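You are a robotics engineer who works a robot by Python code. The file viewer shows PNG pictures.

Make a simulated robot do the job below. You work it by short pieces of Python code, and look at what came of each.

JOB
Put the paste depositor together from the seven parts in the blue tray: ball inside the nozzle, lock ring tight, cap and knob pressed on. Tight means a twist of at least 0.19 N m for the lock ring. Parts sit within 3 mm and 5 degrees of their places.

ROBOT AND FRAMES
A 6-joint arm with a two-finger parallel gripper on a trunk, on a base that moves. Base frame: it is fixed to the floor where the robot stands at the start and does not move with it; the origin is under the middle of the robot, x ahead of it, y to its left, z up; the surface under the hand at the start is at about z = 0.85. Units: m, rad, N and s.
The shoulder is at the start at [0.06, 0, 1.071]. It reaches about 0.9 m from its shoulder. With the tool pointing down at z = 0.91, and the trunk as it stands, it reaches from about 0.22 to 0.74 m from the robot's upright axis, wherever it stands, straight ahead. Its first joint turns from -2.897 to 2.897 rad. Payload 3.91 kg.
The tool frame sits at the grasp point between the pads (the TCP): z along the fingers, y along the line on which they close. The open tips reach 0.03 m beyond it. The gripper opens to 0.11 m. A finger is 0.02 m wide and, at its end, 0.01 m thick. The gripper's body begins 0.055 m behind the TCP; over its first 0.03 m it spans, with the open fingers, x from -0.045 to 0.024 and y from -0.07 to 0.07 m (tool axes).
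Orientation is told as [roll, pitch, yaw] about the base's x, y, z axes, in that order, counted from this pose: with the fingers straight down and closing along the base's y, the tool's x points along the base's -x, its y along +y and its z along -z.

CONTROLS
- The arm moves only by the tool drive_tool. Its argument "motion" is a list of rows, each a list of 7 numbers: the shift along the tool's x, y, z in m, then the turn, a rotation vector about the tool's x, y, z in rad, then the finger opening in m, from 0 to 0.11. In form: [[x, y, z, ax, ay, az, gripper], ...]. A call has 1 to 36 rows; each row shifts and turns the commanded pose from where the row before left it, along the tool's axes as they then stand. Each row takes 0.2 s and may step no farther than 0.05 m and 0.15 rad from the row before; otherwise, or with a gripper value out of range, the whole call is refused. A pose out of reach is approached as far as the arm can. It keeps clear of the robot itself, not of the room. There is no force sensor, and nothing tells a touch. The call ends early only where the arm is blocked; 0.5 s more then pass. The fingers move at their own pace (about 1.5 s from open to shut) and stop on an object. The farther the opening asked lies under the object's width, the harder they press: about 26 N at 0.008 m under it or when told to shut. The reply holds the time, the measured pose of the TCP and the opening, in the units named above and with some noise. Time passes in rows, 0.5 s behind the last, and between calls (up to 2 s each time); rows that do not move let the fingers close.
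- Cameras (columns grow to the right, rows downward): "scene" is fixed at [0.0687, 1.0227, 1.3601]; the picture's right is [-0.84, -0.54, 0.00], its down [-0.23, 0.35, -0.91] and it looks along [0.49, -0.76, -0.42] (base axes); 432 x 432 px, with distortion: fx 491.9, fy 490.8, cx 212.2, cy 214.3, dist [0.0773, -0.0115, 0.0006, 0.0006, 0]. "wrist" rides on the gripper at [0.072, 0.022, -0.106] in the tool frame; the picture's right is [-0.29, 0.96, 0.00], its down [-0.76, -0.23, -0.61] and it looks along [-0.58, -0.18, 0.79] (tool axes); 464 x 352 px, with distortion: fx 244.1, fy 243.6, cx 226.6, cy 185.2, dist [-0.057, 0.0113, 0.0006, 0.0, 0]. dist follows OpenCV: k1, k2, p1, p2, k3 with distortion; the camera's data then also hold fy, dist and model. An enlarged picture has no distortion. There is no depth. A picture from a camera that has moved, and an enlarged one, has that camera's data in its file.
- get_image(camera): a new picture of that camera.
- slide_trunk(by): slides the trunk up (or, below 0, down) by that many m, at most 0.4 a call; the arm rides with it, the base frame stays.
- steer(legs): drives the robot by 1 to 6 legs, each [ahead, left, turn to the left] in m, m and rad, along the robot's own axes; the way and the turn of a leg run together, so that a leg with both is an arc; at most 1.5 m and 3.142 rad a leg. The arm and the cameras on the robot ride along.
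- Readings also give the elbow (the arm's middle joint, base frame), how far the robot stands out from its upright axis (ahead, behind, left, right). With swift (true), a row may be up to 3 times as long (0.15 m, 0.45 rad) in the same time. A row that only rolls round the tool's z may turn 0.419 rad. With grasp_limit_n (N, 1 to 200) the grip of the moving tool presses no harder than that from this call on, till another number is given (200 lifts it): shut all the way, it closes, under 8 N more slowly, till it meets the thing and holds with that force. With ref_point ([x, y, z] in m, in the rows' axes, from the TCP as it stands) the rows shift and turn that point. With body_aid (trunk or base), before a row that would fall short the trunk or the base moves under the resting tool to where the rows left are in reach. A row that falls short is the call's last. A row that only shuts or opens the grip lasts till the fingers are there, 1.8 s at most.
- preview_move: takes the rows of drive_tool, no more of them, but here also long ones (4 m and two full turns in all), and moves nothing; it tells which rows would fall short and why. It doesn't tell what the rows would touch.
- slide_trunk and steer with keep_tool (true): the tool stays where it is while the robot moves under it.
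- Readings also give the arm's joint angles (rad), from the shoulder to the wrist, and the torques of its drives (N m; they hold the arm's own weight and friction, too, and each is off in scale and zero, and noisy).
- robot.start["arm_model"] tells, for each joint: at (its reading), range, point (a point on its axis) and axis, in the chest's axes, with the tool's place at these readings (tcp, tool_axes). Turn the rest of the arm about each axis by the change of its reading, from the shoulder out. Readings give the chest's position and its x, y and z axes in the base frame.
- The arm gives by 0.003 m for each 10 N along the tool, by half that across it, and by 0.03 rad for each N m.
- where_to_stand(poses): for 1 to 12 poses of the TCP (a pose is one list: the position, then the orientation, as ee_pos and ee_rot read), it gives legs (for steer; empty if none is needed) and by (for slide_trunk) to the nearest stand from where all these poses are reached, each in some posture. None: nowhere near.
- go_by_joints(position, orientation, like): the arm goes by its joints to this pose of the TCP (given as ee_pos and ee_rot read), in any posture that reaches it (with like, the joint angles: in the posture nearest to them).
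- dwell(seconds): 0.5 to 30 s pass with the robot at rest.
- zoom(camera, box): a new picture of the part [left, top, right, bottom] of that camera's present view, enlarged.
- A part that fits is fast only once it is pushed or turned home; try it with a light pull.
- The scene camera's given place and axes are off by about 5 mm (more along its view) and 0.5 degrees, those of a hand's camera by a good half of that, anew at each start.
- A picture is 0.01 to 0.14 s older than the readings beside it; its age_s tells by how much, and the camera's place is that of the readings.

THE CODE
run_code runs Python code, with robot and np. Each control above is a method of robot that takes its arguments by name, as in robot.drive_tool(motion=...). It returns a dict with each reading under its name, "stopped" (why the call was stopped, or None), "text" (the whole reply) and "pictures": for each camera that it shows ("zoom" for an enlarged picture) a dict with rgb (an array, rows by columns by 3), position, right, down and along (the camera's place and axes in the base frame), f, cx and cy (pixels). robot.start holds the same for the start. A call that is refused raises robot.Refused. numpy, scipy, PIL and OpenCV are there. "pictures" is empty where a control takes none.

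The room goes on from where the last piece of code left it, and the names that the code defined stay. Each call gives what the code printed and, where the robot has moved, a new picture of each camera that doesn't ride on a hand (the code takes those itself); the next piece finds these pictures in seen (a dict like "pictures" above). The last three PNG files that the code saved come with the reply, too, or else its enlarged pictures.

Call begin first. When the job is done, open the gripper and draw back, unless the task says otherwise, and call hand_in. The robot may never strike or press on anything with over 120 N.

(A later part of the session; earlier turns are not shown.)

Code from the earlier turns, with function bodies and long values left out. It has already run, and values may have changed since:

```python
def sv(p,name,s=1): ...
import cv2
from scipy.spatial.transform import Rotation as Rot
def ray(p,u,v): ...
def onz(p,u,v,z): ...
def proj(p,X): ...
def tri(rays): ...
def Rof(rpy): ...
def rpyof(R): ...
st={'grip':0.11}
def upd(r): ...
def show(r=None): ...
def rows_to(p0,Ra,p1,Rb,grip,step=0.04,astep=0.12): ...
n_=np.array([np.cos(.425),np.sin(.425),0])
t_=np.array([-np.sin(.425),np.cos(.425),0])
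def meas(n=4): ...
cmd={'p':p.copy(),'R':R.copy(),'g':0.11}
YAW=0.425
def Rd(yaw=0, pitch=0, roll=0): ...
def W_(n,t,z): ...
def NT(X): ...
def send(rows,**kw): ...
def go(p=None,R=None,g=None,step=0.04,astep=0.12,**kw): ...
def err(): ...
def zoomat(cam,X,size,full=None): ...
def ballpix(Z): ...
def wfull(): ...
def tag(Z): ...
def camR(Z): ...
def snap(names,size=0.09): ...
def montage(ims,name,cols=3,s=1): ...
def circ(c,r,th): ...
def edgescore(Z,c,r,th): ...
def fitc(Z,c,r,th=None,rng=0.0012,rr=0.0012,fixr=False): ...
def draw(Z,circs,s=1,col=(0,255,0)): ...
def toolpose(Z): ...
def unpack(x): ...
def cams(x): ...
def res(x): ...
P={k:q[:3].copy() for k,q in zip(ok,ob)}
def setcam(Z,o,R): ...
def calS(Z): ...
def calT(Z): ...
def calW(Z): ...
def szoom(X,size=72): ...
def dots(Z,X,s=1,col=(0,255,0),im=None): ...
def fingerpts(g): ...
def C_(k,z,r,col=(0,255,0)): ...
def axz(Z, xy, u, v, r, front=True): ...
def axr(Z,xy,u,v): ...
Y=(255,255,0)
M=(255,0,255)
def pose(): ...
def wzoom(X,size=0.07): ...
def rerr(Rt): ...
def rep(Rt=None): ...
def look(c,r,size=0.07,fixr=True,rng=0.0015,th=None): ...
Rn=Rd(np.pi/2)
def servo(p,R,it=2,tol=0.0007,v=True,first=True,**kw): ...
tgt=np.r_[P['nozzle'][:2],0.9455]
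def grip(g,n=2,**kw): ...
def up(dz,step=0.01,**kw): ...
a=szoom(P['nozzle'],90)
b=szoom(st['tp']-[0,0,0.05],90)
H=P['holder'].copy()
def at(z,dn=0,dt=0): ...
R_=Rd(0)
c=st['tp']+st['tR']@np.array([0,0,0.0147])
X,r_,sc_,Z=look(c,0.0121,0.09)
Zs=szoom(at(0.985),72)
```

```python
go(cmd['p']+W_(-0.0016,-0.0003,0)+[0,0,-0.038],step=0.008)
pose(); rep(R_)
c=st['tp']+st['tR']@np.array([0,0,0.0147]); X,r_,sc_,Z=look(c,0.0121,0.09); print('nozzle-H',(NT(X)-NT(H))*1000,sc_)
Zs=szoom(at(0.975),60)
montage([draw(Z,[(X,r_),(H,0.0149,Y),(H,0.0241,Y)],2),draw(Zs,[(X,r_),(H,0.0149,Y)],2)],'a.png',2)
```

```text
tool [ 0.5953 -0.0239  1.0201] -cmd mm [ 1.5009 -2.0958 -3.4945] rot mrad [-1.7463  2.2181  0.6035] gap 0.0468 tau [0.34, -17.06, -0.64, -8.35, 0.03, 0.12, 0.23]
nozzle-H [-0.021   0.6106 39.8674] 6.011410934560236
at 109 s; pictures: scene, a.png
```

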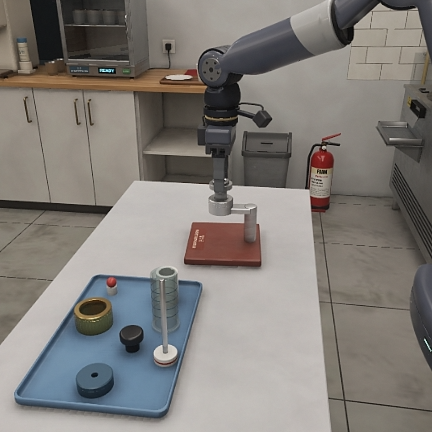

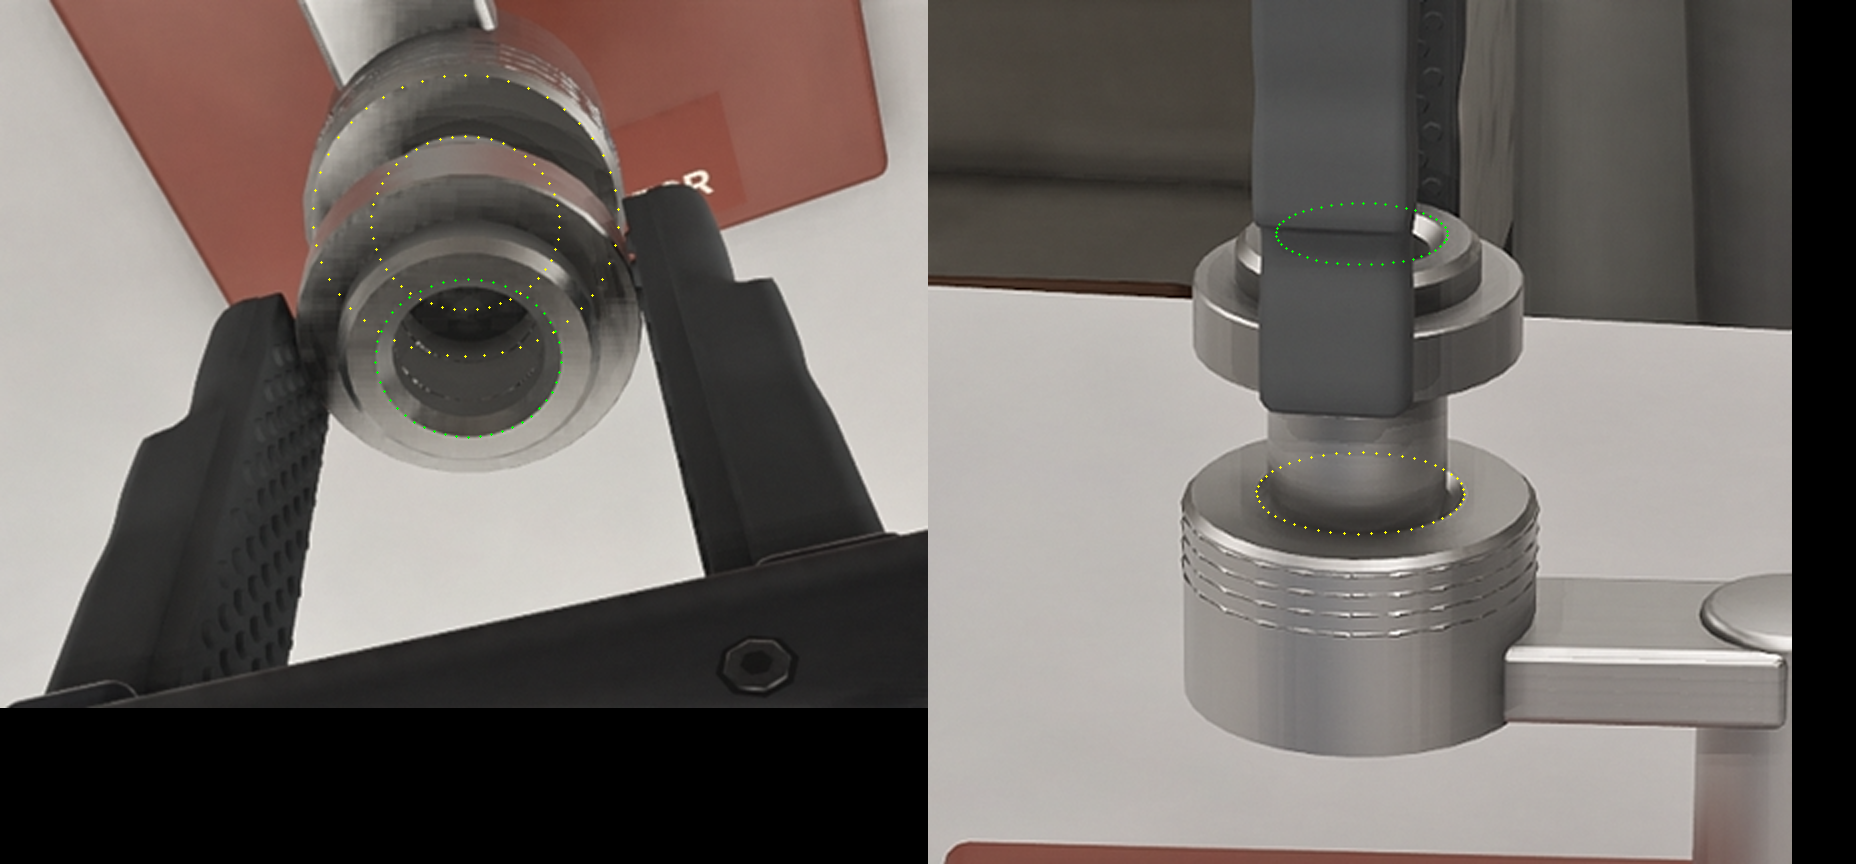

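```python
go(cmd['p']+W_(-0.0002,-0.0003,-0.012),step=0.004); pose(); rep(R_)
for dz in (-0.009,-0.004,-0.003,-0.002):
    up(dz,0.003); pose(); rep(R_)
Zs=szoom(at(0.975),60); sv(Zs,'a.png',2)
```

```text
tool [ 0.5957 -0.0249  1.0083] -cmd mm [ 2.0835 -2.7925 -3.2991] rot mrad [0.7662 2.9627 0.4542] gap 0.0468 tau [0.62, -17.28, -0.9, -8.71, -0.21, -0.28, 0.15]
tool [ 0.5958 -0.025   1.0007] -cmd mm [ 2.1977 -2.831  -1.8843] rot mrad [0.8144 2.5302 0.4591] gap 0.0468 tau [1.05, -17.4, -0.4, -8.64, -0.32, -0.47, 0.2]
tool [ 0.5956 -0.0248  0.999 ] -cmd mm [ 1.9926 -2.696   0.3442] rot mrad [4.1768 4.9029 1.2028] gap 0.0468 tau [0.91, -17.12, -0.43, -9.15, -0.27, -0.93, 0.13]
tool [ 0.5966 -0.0253  0.9966] -cmd mm [ 2.9807 -3.1326  1.0113] rot mrad [1.5977 2.4101 0.6618] gap 0.0466 tau [-0.06, -14.41, -0.27, -7.33, -0.27, -0.93, 0.23]
tool [ 0.596  -0.0251  0.9963] -cmd mm [ 2.3936 -2.9951  2.6451] rot mrad [ 0.374  -2.3471  0.3457] gap 0.0466 tau [-0.04, -13.54, -0.86, -5.63, -0.37, -0.59, 0.25]
at 115 s; pictures: scene, a.png
```

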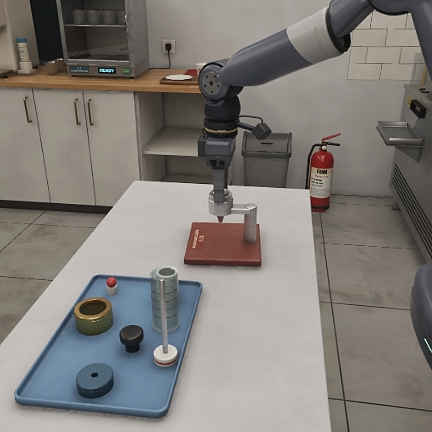

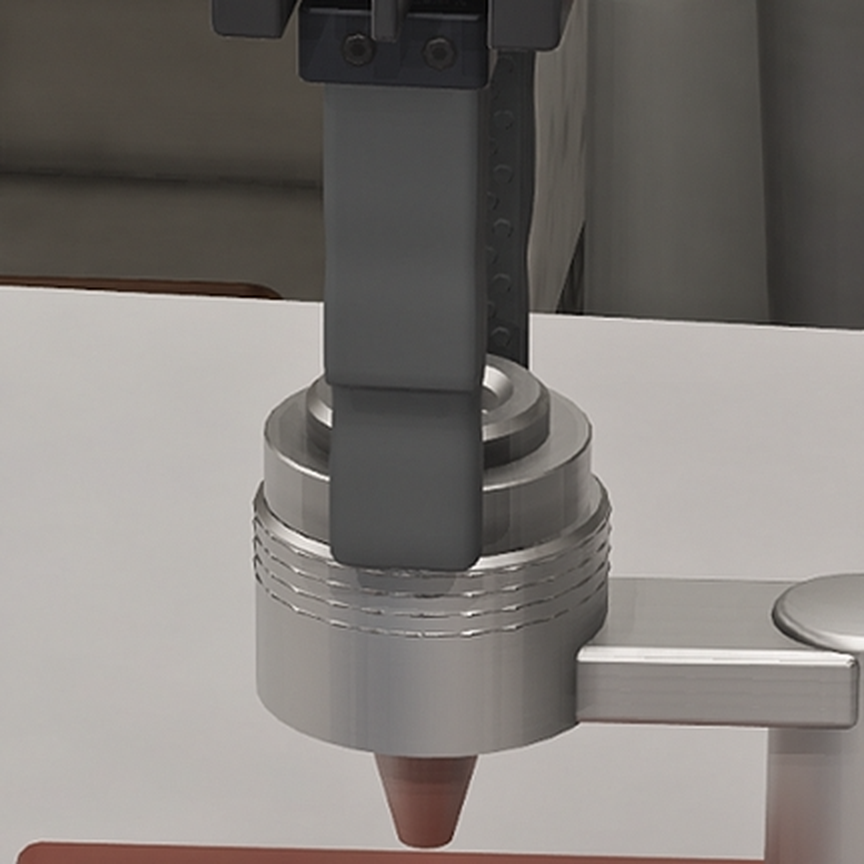

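```python
up(0.003,0.003); grip(0.066,3); up(0.05,0.015); pose(); rep(R_)
X,r_,sc_,Z=look(at(0.9806),0.0121,0.07); print('nozzle-H',(NT(X)-NT(H))*1000,sc_)
Zs=szoom(at(0.96),60)
montage([draw(Z,[(X,r_),(at(0.9736),0.0234,Y)],2),draw(Zs,[(at(0.9806),0.0121),(at(0.9736),0.0234,Y)],2)],'a.png',2)
```

```text
tool [ 0.5967 -0.0242  1.0463] -cmd mm [ 3.1163 -2.0444 -0.3628] rot mrad [1.744  1.6403 2.6363] gap 0.0655 tau [0.08, -15.02, -0.47, -7.69, 0.02, 0.03, 0.21]
nozzle-H [ 1.8452  0.6052 15.0398] 4.095708660228114
at 119 s; pictures: scene, a.png
```

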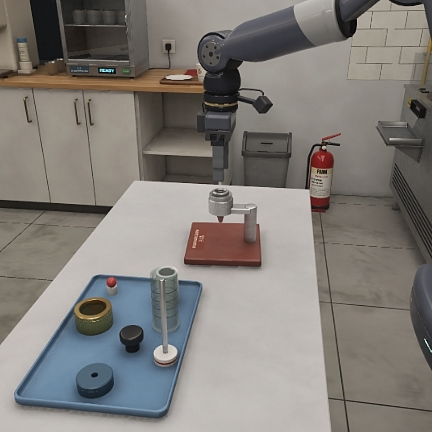

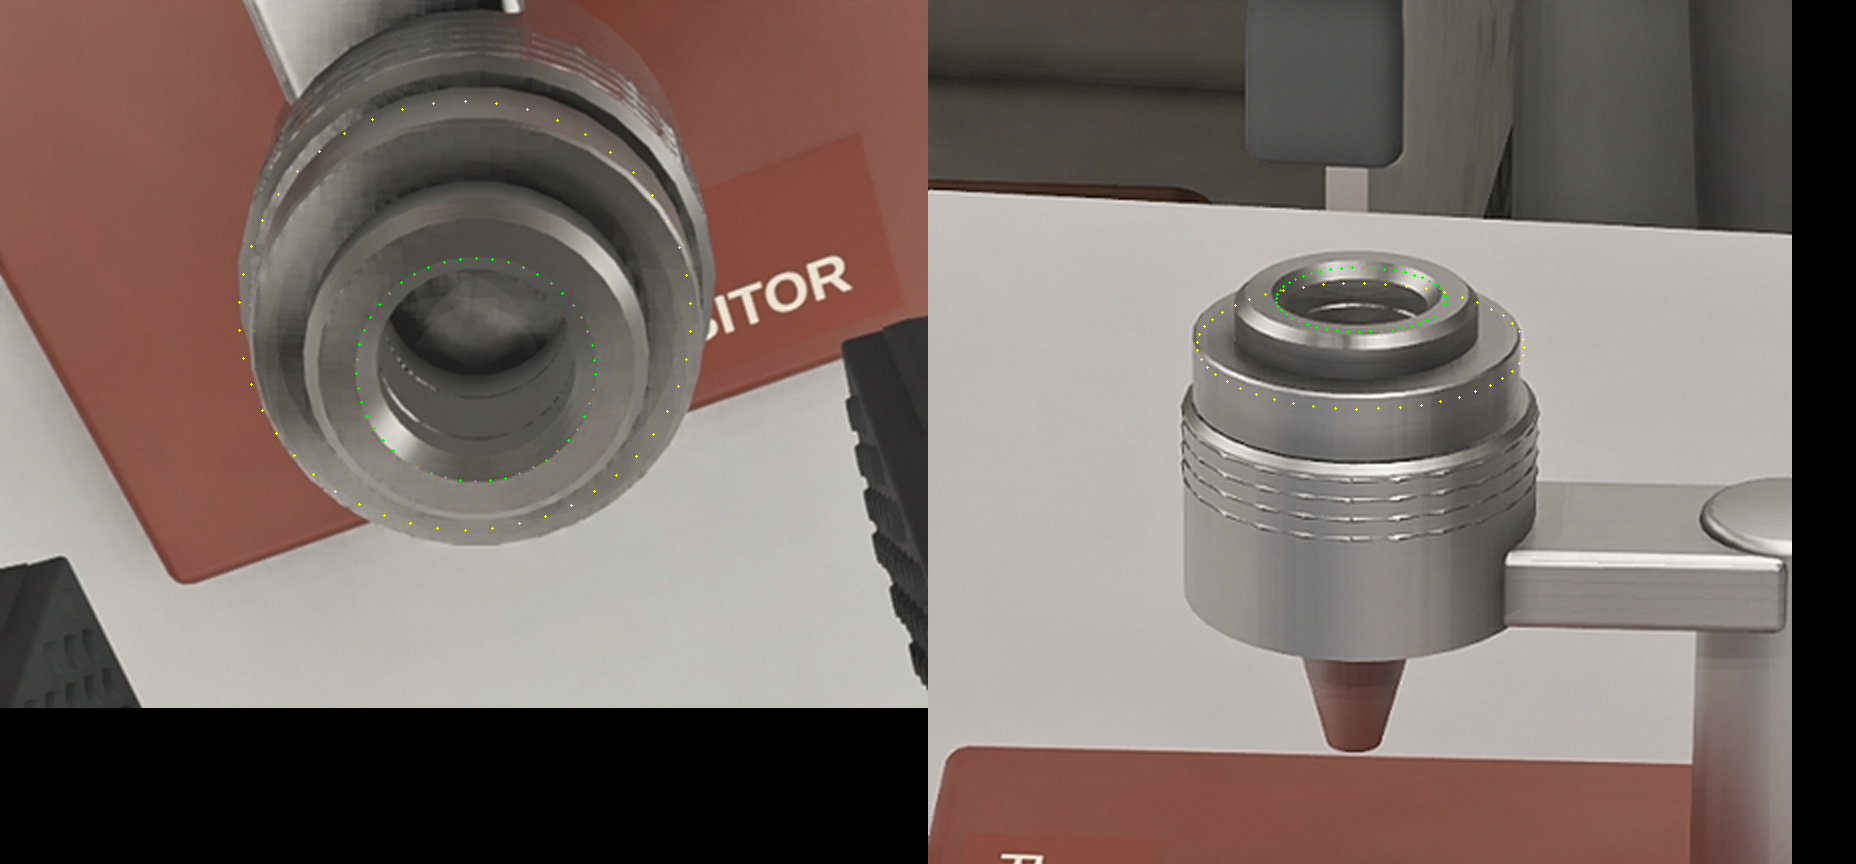

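```python
Bp=P['ball']
go(at(1.08),R_,g=0.036)
go(np.r_[Bp[:2],1.06],R_)
st['off']=W_(0.0015,-0.0015,-0.002)
servo(np.r_[Bp[:2],0.93],R_,it=1,step=0.02)
def seeball(c):
    Z=wzoom(c,0.06); a=ballpix(Z); return Z['position']+a[0]*0.00861/np.sin(a[1]),Z,a
X,Z,a=seeball(Bp); print(NT(X),(NT(X)-NT(st['tp']))*1000)
servo(np.r_[Bp[:2],0.9040],R_,it=0,first=False) if False else None
go(cmd['p']+(np.r_[Bp[:2],0.9042]-st['tp'])*[0.7,0.7,1],step=0.008); pose(); rep(R_)
X,Z,a=seeball(Bp); print(NT(X),(NT(X)-NT(st['tp']))*1000)
montage([Z['rgb'],szoom(Bp,60)['rgb']],'a.png',2,2)
```

```text
it 0 err mm [-0.5144 -0.6713 -3.4284] mrad [1.3708 1.4084 2.0605] | cmd off [-1.5  1.5  2. ] [-0.  0. -0.]
 it 1 err mm [ 0.0884  0.2277 -0.5419] mrad [1.9885 1.5949 1.839 ] | cmd off [-1.1399  1.9699  4.3999] [-0.8225 -0.845  -1.2363]
[0.7679 0.1832 0.8779] [ -0.1752   0.5393 -51.5907]
tool [0.7682 0.1815 0.9067] -cmd mm [ 1.4253 -2.6763 -2.4204] rot mrad [0.9641 1.5423 2.0516] gap 0.0354 tau [0.45, -22.39, -0.56, -7.86, 0.12, 0.06, 0.18]
[0.7689 0.1817 0.8763] [  0.6782   0.1608 -30.3839]
at 127 s; pictures: scene, a.png
```

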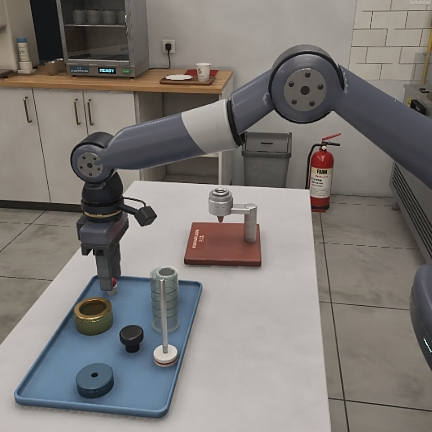

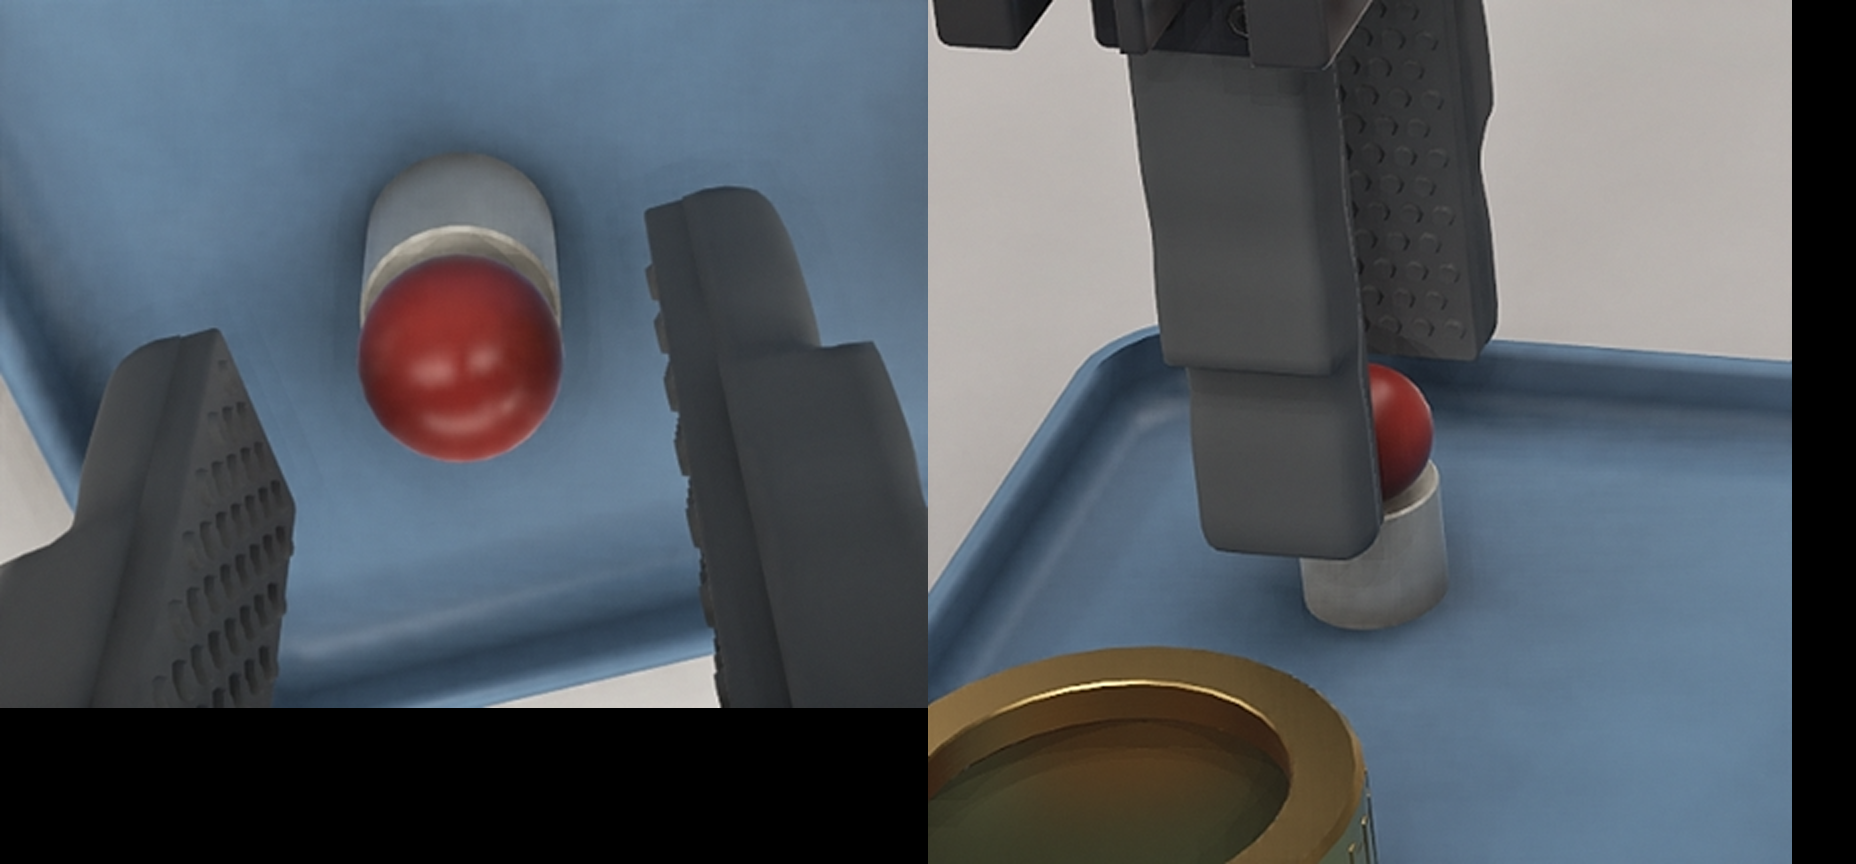

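```python
up(-0.004,0.002); pose(); rep(R_)
X,Z,a=seeball(Bp); print(NT(X),(NT(X)-NT(st['tp']))*1000)
a1=szoom(Bp,60)
if 0.9012<st['tp'][2]<0.9045:
    print(grip(0.024,2),grip(0.0,8,grasp_limit_n=10)); pose(); rep(R_)
    up(0.015,0.005); pose(); rep(R_)
    X,Z,a=seeball(st['tp']-[0,0,0.026]); print(NT(X),(NT(X)-NT(st['tp']))*1000)
montage([a1['rgb'],Z['rgb'],szoom(Bp,60)['rgb']],'a.png',3,1.5)
```

```text
tool [0.7687 0.1828 0.9031] -cmd mm [ 1.8416 -1.4326 -2.089 ] rot mrad [2.3053 1.6482 1.8385] gap 0.0354 tau [-0.29, -22.26, -0.74, -7.73, 0.09, 0.07, 0.19]
[0.7692 0.1824 0.8766] [  0.5635  -0.3731 -26.4921]
0.0236 0.0168
tool [0.7681 0.1826 0.9029] -cmd mm [ 1.3251 -1.6377 -2.2629] rot mrad [-1.2833 -2.1586  1.5792] gap 0.0168 tau [-0.77, -20.51, -0.69, -6.63, 0.19, 0.11, 0.24]
tool [0.768  0.1817 0.9182] -cmd mm [ 1.1599 -2.5407 -1.9626] rot mrad [ 0.2842 -1.2591  1.6626] gap 0.0168 tau [0.0, -21.87, -0.56, -8.35, 0.02, 0.08, 0.16]
[0.7702 0.181  0.8885] [  2.2432  -0.6483 -29.7096]
at 133 s; pictures: scene
```

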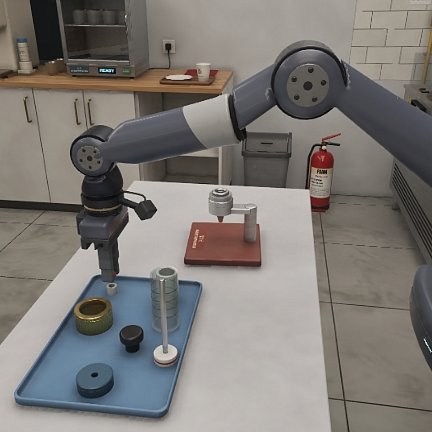

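```python
import os; print(os.getcwd(),os.listdir('.'))
pose(); X,Z,a=seeball(st['tp']-[0,0,0.026]); print(NT(X),(NT(X)-NT(st['tp']))*1000)
montage([Z['rgb'],szoom(Bp+[0,0,0.01],60)['rgb']],'b.png',2,2)
```

```text
/workdir/runs/start0 ['now.json', '.link', '.new', 'a.png', '.mark', 'c.png', '.shown', 'printed.txt', 'pics', 'b.png']
[0.7698 0.1812 0.8892] [  1.8266  -0.5093 -28.9722]
at 133 s; pictures: scene, b.png
```

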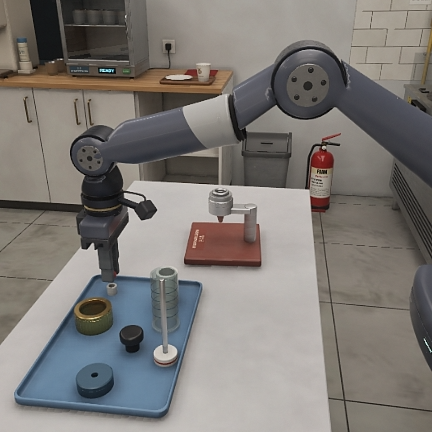

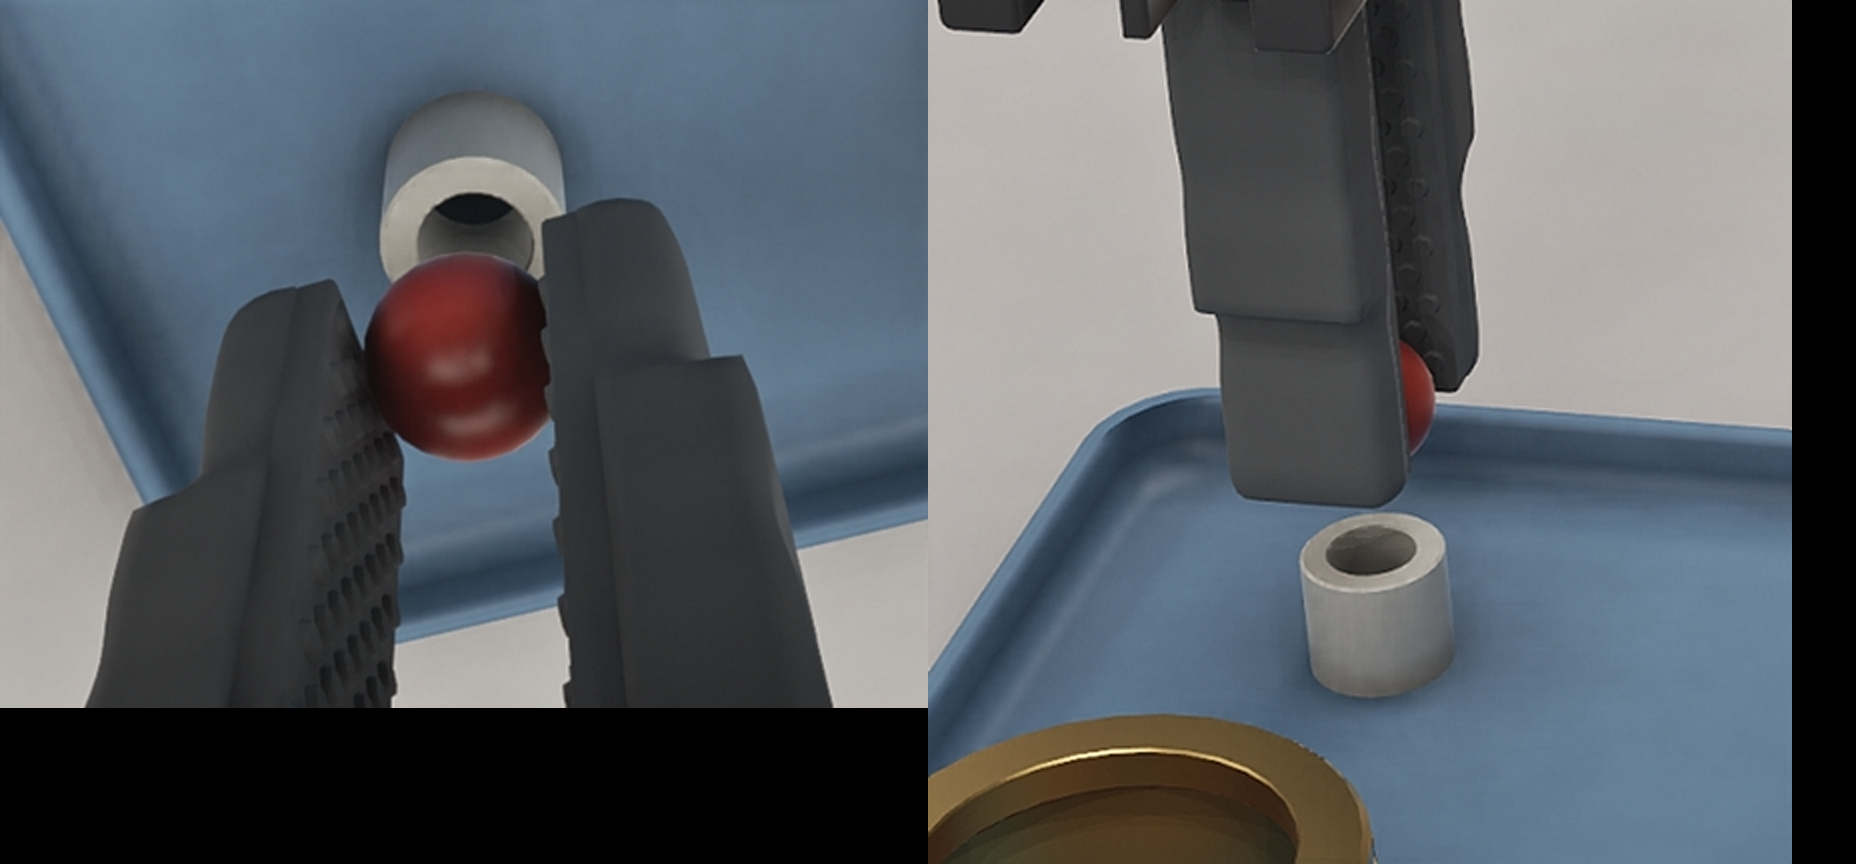

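```python
go(np.r_[Bp[:2],1.05],step=0.02)
st['off']=W_(0.0018,-0.002,-0.002)
go(at(1.05)-st['off'],step=0.025)
servo(at(1.025),R_,it=1,step=0.01)
go(cmd['p']+(at(1.0135)-st['tp'])*[0.6,0.6,1],step=0.004); pose(); rep(R_)
Z=wzoom(at(0.985),0.06); Zs=szoom(at(0.985),60)
montage([draw(Z,[(at(0.9816),0.0121)],2),draw(Zs,[(at(0.9816),0.0121)],2)],'a.png',2)
```

```text
it 0 err mm [-1.1684  0.7521  1.0117] mrad [ 0.5678 -2.2532  3.0934] | cmd off [-1.8  2.   2. ] [-0. -0. -0.]
 it 1 err mm [-0.3908  0.4109  0.3986] mrad [-0.596  -1.5287  1.2655] | cmd off [-0.9821  1.4735  1.2918] [-0.3407  1.3519 -1.856 ]
tool [ 0.597  -0.0254  1.0125] -cmd mm [ 1.7623 -2.3245 -1.9232] rot mrad [ 0.4476 -1.0551  1.6739] gap 0.0168 tau [0.11, -16.24, -0.91, -7.54, 0.05, 0.06, 0.18]
at 142 s; pictures: scene, a.png
```

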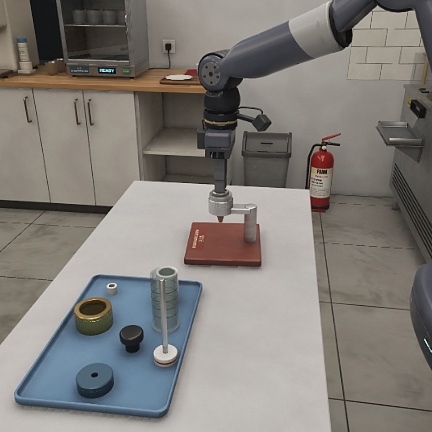

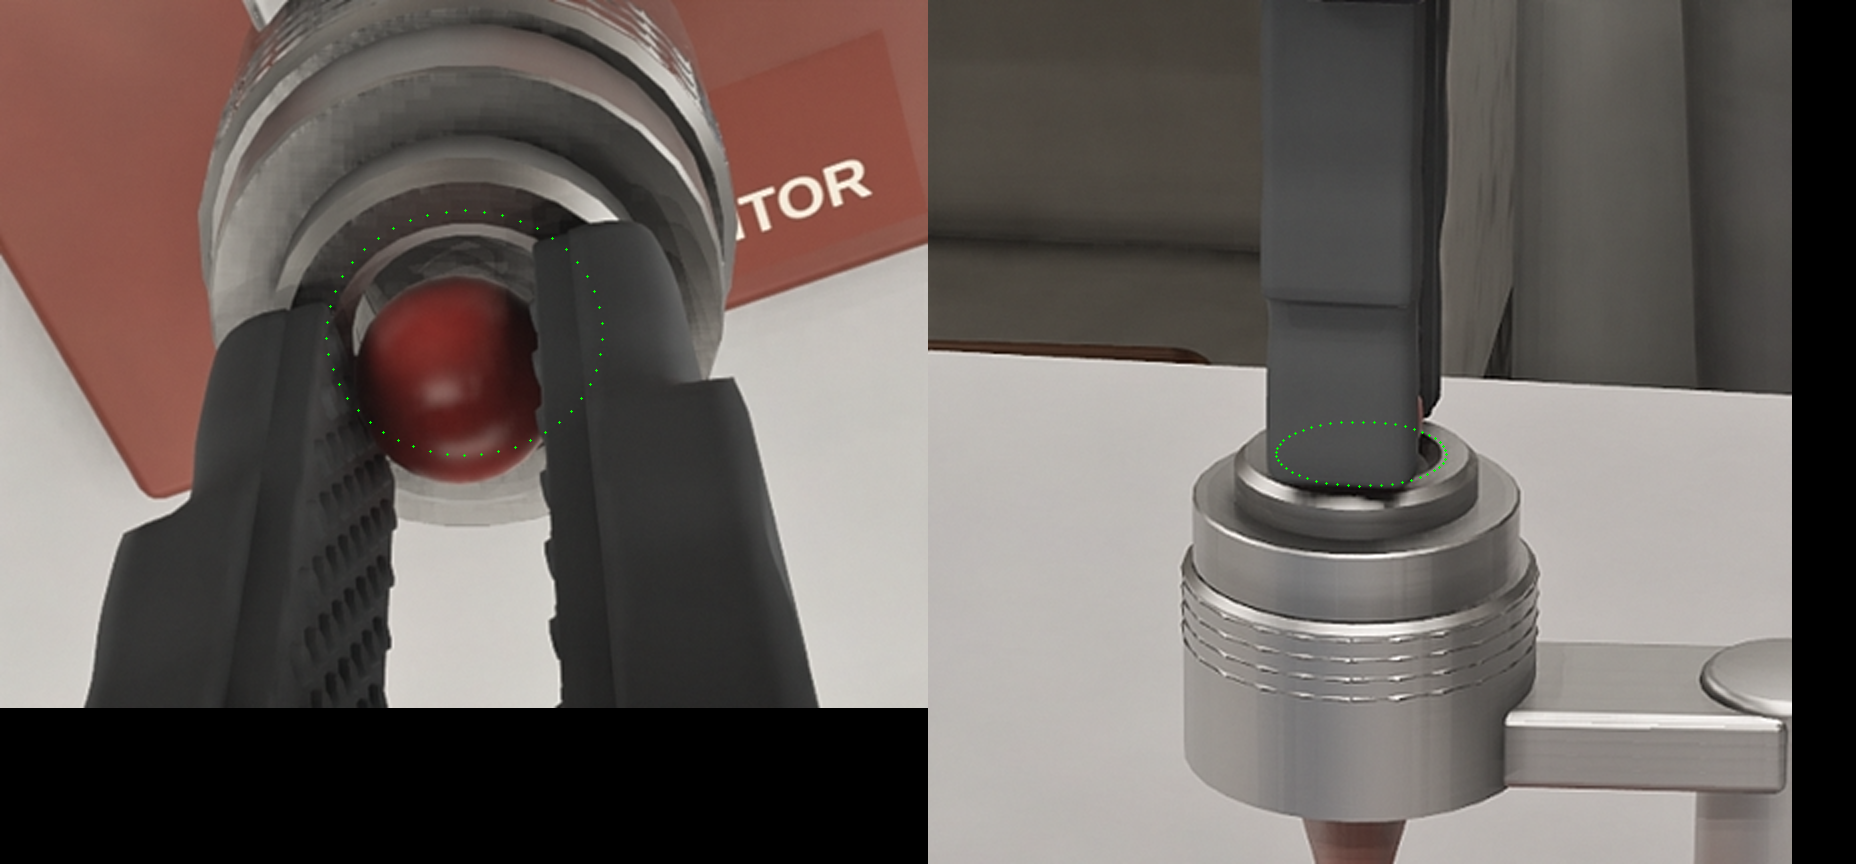

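```python
print(grip(0.023,4)); robot.dwell(seconds=1); grip(0.04,2); up(0.05,0.015); pose(); rep(R_)
Z=wzoom(at(0.975),0.06); Zs=szoom(at(0.97),60)
montage([Z['rgb'],Zs['rgb']],'a.png',2,2)
```

```text
0.0227
tool [ 0.5963 -0.0253  1.0613] -cmd mm [ 1.0011 -2.1874 -3.1073] rot mrad [ 0.8253 -0.2217  1.9708] gap 0.0396 tau [-0.01, -15.62, -0.36, -7.83, 0.05, 0.05, 0.18]
at 147 s; pictures: scene, a.png
```

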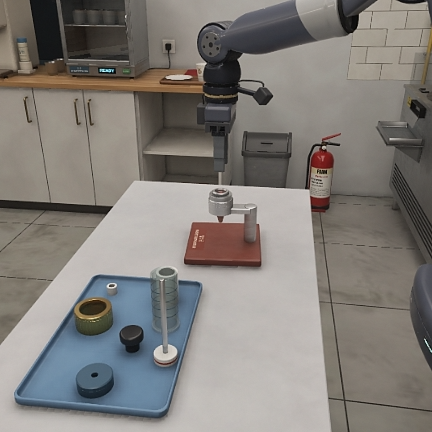

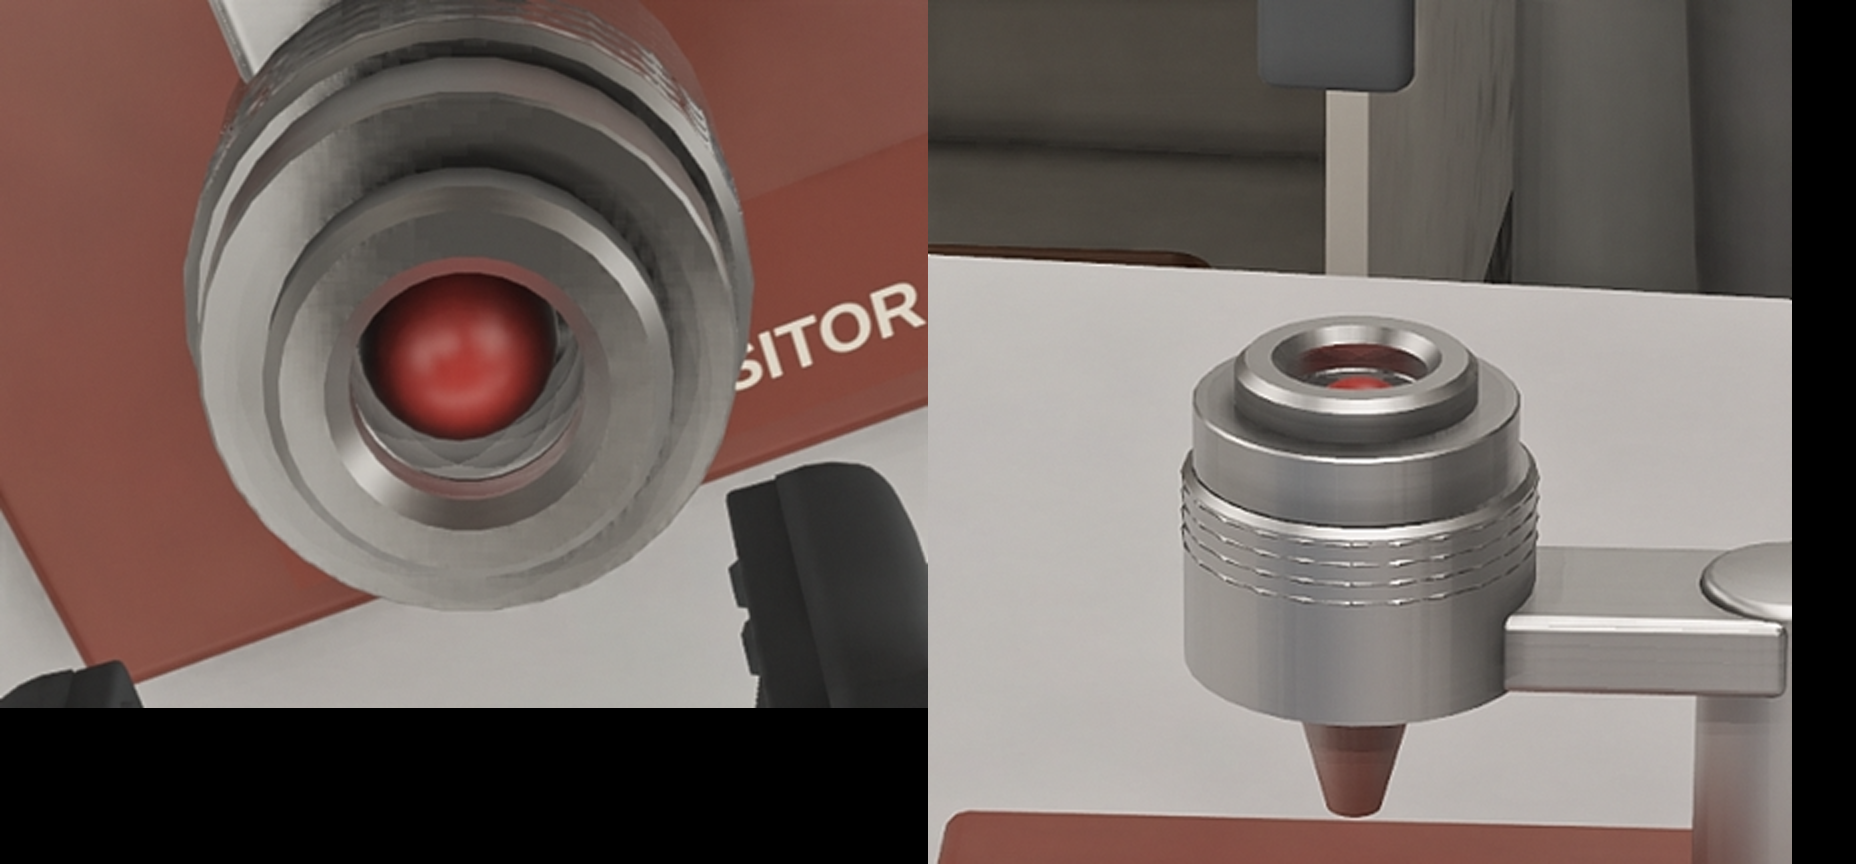

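```python
Ns=[]
grip(0.066,1)
for yw in (0,-np.pi/2,np.pi/2):
    go(at(1.05)-st['off'],Rd(yw)); pose()
    X,r_,sc_,Z=look(at(0.9816,0.0005),0.0121,0.07,rng=0.001); print('nozzle-H',(NT(X)-NT(H))*1000,sc_); Ns.append(X)
Zs=szoom(at(0.97),60); X,r_,sc_=fitc(Zs,at(0.9816),0.0121,fixr=True,rng=0.001); print('scene',(NT(X)-NT(H))*1000,sc_)
Bq=P['barrel']
go(at(1.08),Rn); go(np.r_[Bq[:2],1.08],Rn)
servo(np.r_[Bq[:2],0.995],Rn,it=1,step=0.02)
go(cmd['p']+(np.r_[Bq[:2],0.947]-st['tp'])*[0.6,0.6,1],step=0.01); pose(); rep(Rn)
X,r_,sc_,Z=look(Bq,0.0205,0.1,rng=0.001); print(NT(X),(NT(X)-NT(st['tp']))*1000,sc_)
montage([draw(Z,[(X,r_),(np.r_[Bq[:2],0.8545],0.0234,Y)],2),draw(szoom(Bq-[0,0,0.03],110),[(Bq,0.0205)],2)],'a.png',2)
```

```text
nozzle-H [ 0.6713  0.6585 16.0398] 4.908778094532779
nozzle-H [ 0.5189 -1.0675 16.0398] 10.856577671811255
nozzle-H [ 1.2338  0.5593 16.0398] 7.767953688777905
scene [ 0.693  -0.1918 16.0398] 7.410056153065511
 it 0 err mm [-152.6816 -241.3782   -1.4735] mrad [   8.8159  -17.404  1306.1452] | cmd off [-1.8  2.   2. ] [0. 0. 0.]
 it 1 err mm [-156.4936 -238.855    -1.3973] mrad [  15.8602  -23.4517 1289.9678] | cmd off [105.0771 170.9647   3.0315] [  -5.2895   10.4424 -783.6871]
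tool [0.3232 0.0382 0.9468] -cmd mm [-526.6691 -537.7379   -4.6644] rot mrad [  15.9206  -22.5791 1289.3907] gap 0.066 tau [0.03, -5.83, -0.6, -4.99, 0.05, 0.03, 0.15]
[0.652  0.2616 0.9541] [328.7643 223.4766   7.2928] 1.000000000000012
at 167 s; pictures: scene, a.png
```

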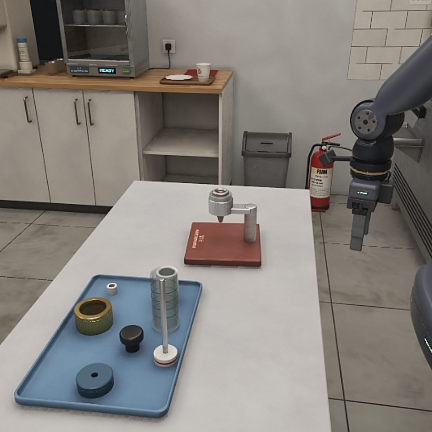

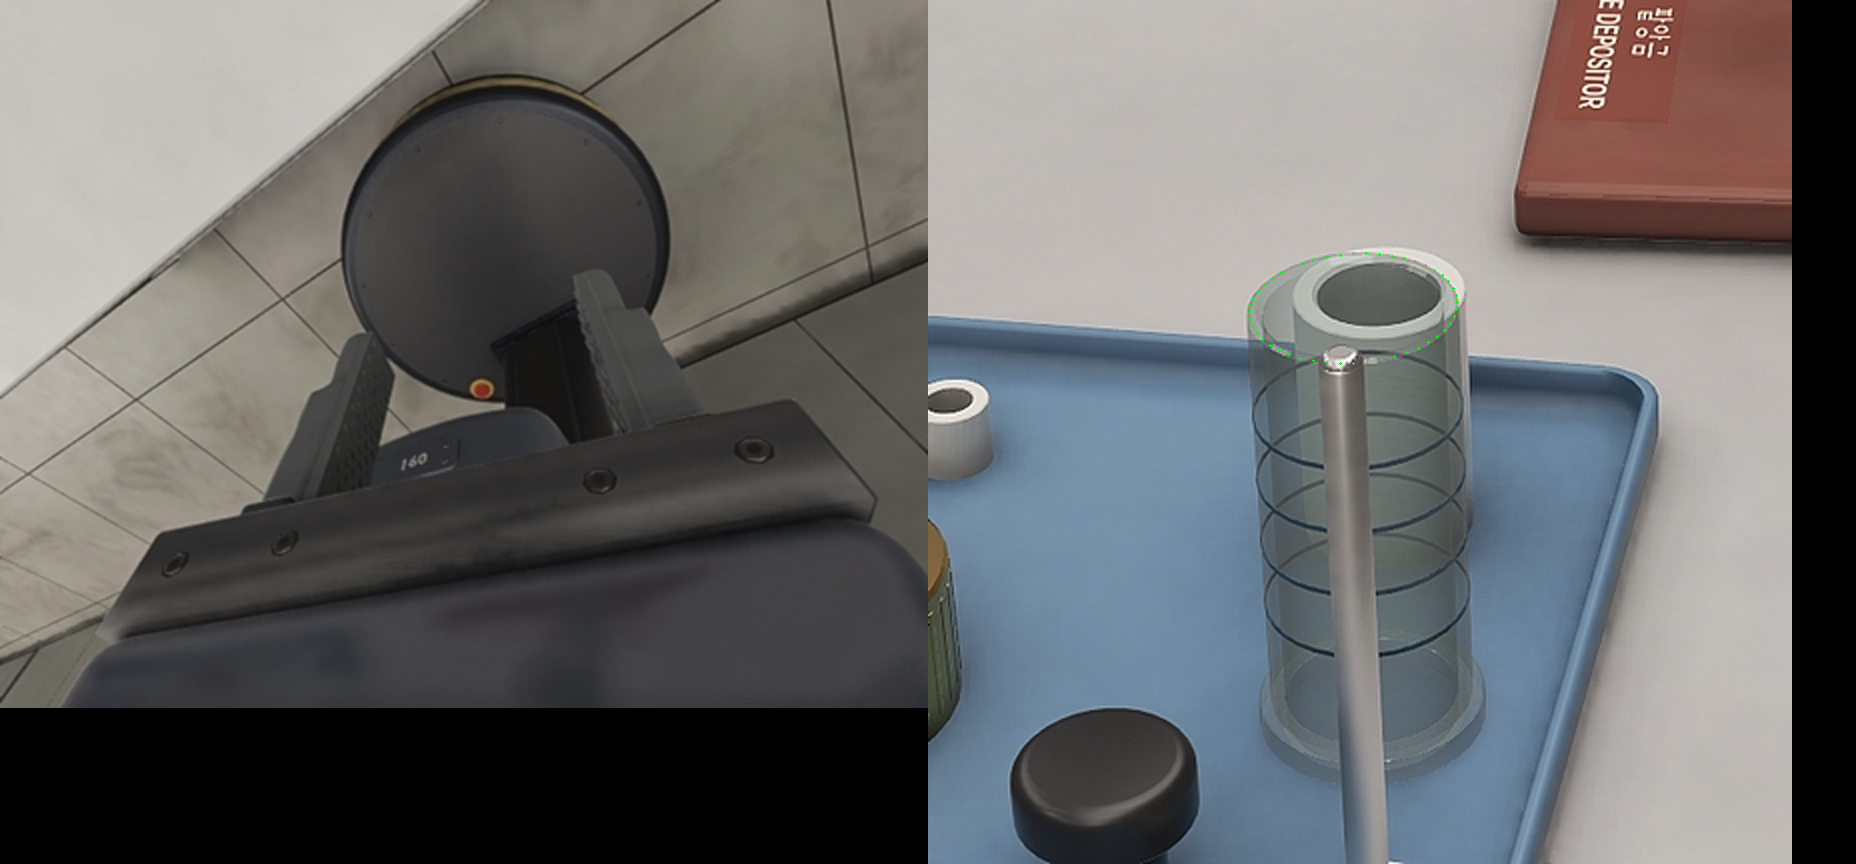

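```python
print(st['r']['text'])
def resync():
    pose(); cmd['p']=st['tp'].copy(); cmd['R']=st['tR'].copy(); print('resync',NT(cmd['p']),rpyof(cmd['R'])-[0,0,YAW])
def send(rows,ptol=0.012,rtol=0.04,**kw):
    for i in range(0,len(rows),36):
        ch=rows[i:i+36]
        r=upd(robot.drive_tool(motion=ch,**kw))
        for w in ch:
            cmd['p']=cmd['p']+cmd['R']@np.array(w[:3]); cmd['R']=cmd['R']@Rot.from_rotvec(w[3:6]).as_matrix(); cmd['g']=w[6]
        ep=np.linalg.norm(st['p']-cmd['p']); er=Rot.from_matrix(st['R']@cmd['R'].T).magnitude()
        odd=not r['text'].startswith('t: ') or 'short' in r['text'] or 'reach' in r['text']
        if r.get('stopped') or ep>ptol or er>rtol or odd:
            print(r['text'],'\nep',ep,'er',er); raise RuntimeError('off track')
    return r
def go(p=None,R=None,g=None,step=0.04,astep=0.12,**kw):
    p=cmd['p'] if p is None else np.array(p); R=cmd['R'] if R is None else R; g=cmd['g'] if g is None else g
    assert Rot.from_matrix(cmd['R'].T@R).magnitude()<2.2,'split the turn'
    rows=rows_to(cmd['p'],cmd['R'],p,R,g,step,astep)
    if np.linalg.norm(p-cmd['p'])>0.02 or Rot.from_matrix(cmd['R'].T@R).magnitude()>0.05:
        tx=robot.preview_move(motion=rows[:36])['text']
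        if not tx.startswith('every row is in reach'): print(tx); raise RuntimeError('not in reach')
    return send(rows,**kw)
resync()
up(0.13,0.03); pose(); rep()
y0=rpyof(cmd['R'])[2]-YAW; print(y0)
go(R=Rn); pose(); rep(Rn); print(st['r']['text'])
montage([draw(szoom(at(0.93),110),[(at(0.9816),0.0121),(at(0.9356),0.0256)],2)],'a.png',1)
```

```text
t: 166.8
ee_pos: [0.2779, 0.1672, 0.9468]
ee_rot: [-0.026, 0.001, -2.997]
finger_gap: 0.066
joint angles: [0.614, 0.223, 0.0, 2.239, 0.038, 0.688, 2.779]
joint torques: [0.03, -5.83, -0.6, -4.99, 0.05, 0.03, 0.15]
elbow: [0.0929, 0.1979, 1.4337]
trunk travel left (down, up): [-0.511, 0.079]
robot x, y, heading: [-0.0103, 0.1838, 0.419]
stands out: [0.346, 0.296, 0.296, 0.296]
chest position: [-0.01, 0.1826, 1.0712]
chest axes: [[0.9119, 0.4103, -0.0001], [-0.4103, 0.9119, -0.0002], [0.0, 0.0002, 1.0]]
resync [0.3232 0.0382 0.9468] [-0.0258  0.0008 -3.4229]
tool [0.3227 0.0393 1.0752] -cmd mm [-0.4981  1.0519 -1.5732] rot mrad [ 0.1819  0.739  -0.2772] gap 0.066 tau [-0.13, -2.29, -0.46, -7.25, 0.08, -0.04, 0.23]
-3.4229480710641527
would fall short: row 3, 4, 5, 6, 7, 8, 9, 10, 11 (row 3: joint 6 at its end (1 is at the shoulder); short by 0.002 m and 0.105 rad; another posture of the arm reaches the last pose; with body_aid the robot looks for a place from which the rows are in reach)
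Traceback (most recent call last):
  File "code30", line 27, in <module>
    go(R=Rn); pose(); rep(Rn); print(st['r']['text'])
    ~~^^^^^^
  File "code30", line 22, in go
    if not tx.startswith('every row is in reach'): print(tx); raise RuntimeError('not in reach')
                                                              ^^^^^^^^^^^^^^^^^^^^^^^^^^^^^^^^^^
RuntimeError: not in reach
at 169 s; pictures: scene
```

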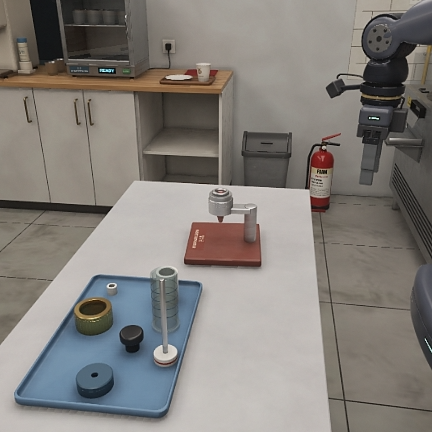

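```python
go(R=Rd(-1.8),astep=0.14); go(R=Rd(0),astep=0.14); go(W_(0.55,0.12,1.10)); pose(); rep(Rd(0)); print(st['r']['joint angles'])
montage([draw(szoom(at(0.92),110),[(at(0.9816,0.0007,-0.0002),0.0121),(at(0.9356),0.0256)],2),cv2.resize(st['F']['rgb'],None,fx=2,fy=2)],'a.png',2)
```

```text
tool [0.5507 0.1207 1.1014] -cmd mm [0.6944 0.6504 1.3533] rot mrad [-1.3301 -5.602  -1.1713] gap 0.066 tau [0.16, -11.79, -0.47, -8.14, 0.05, -0.02, 0.17]
[0.117, 0.38, 0.0, 1.442, 0.0, 1.312, -0.117]
at 178 s; pictures: scene, a.png
```

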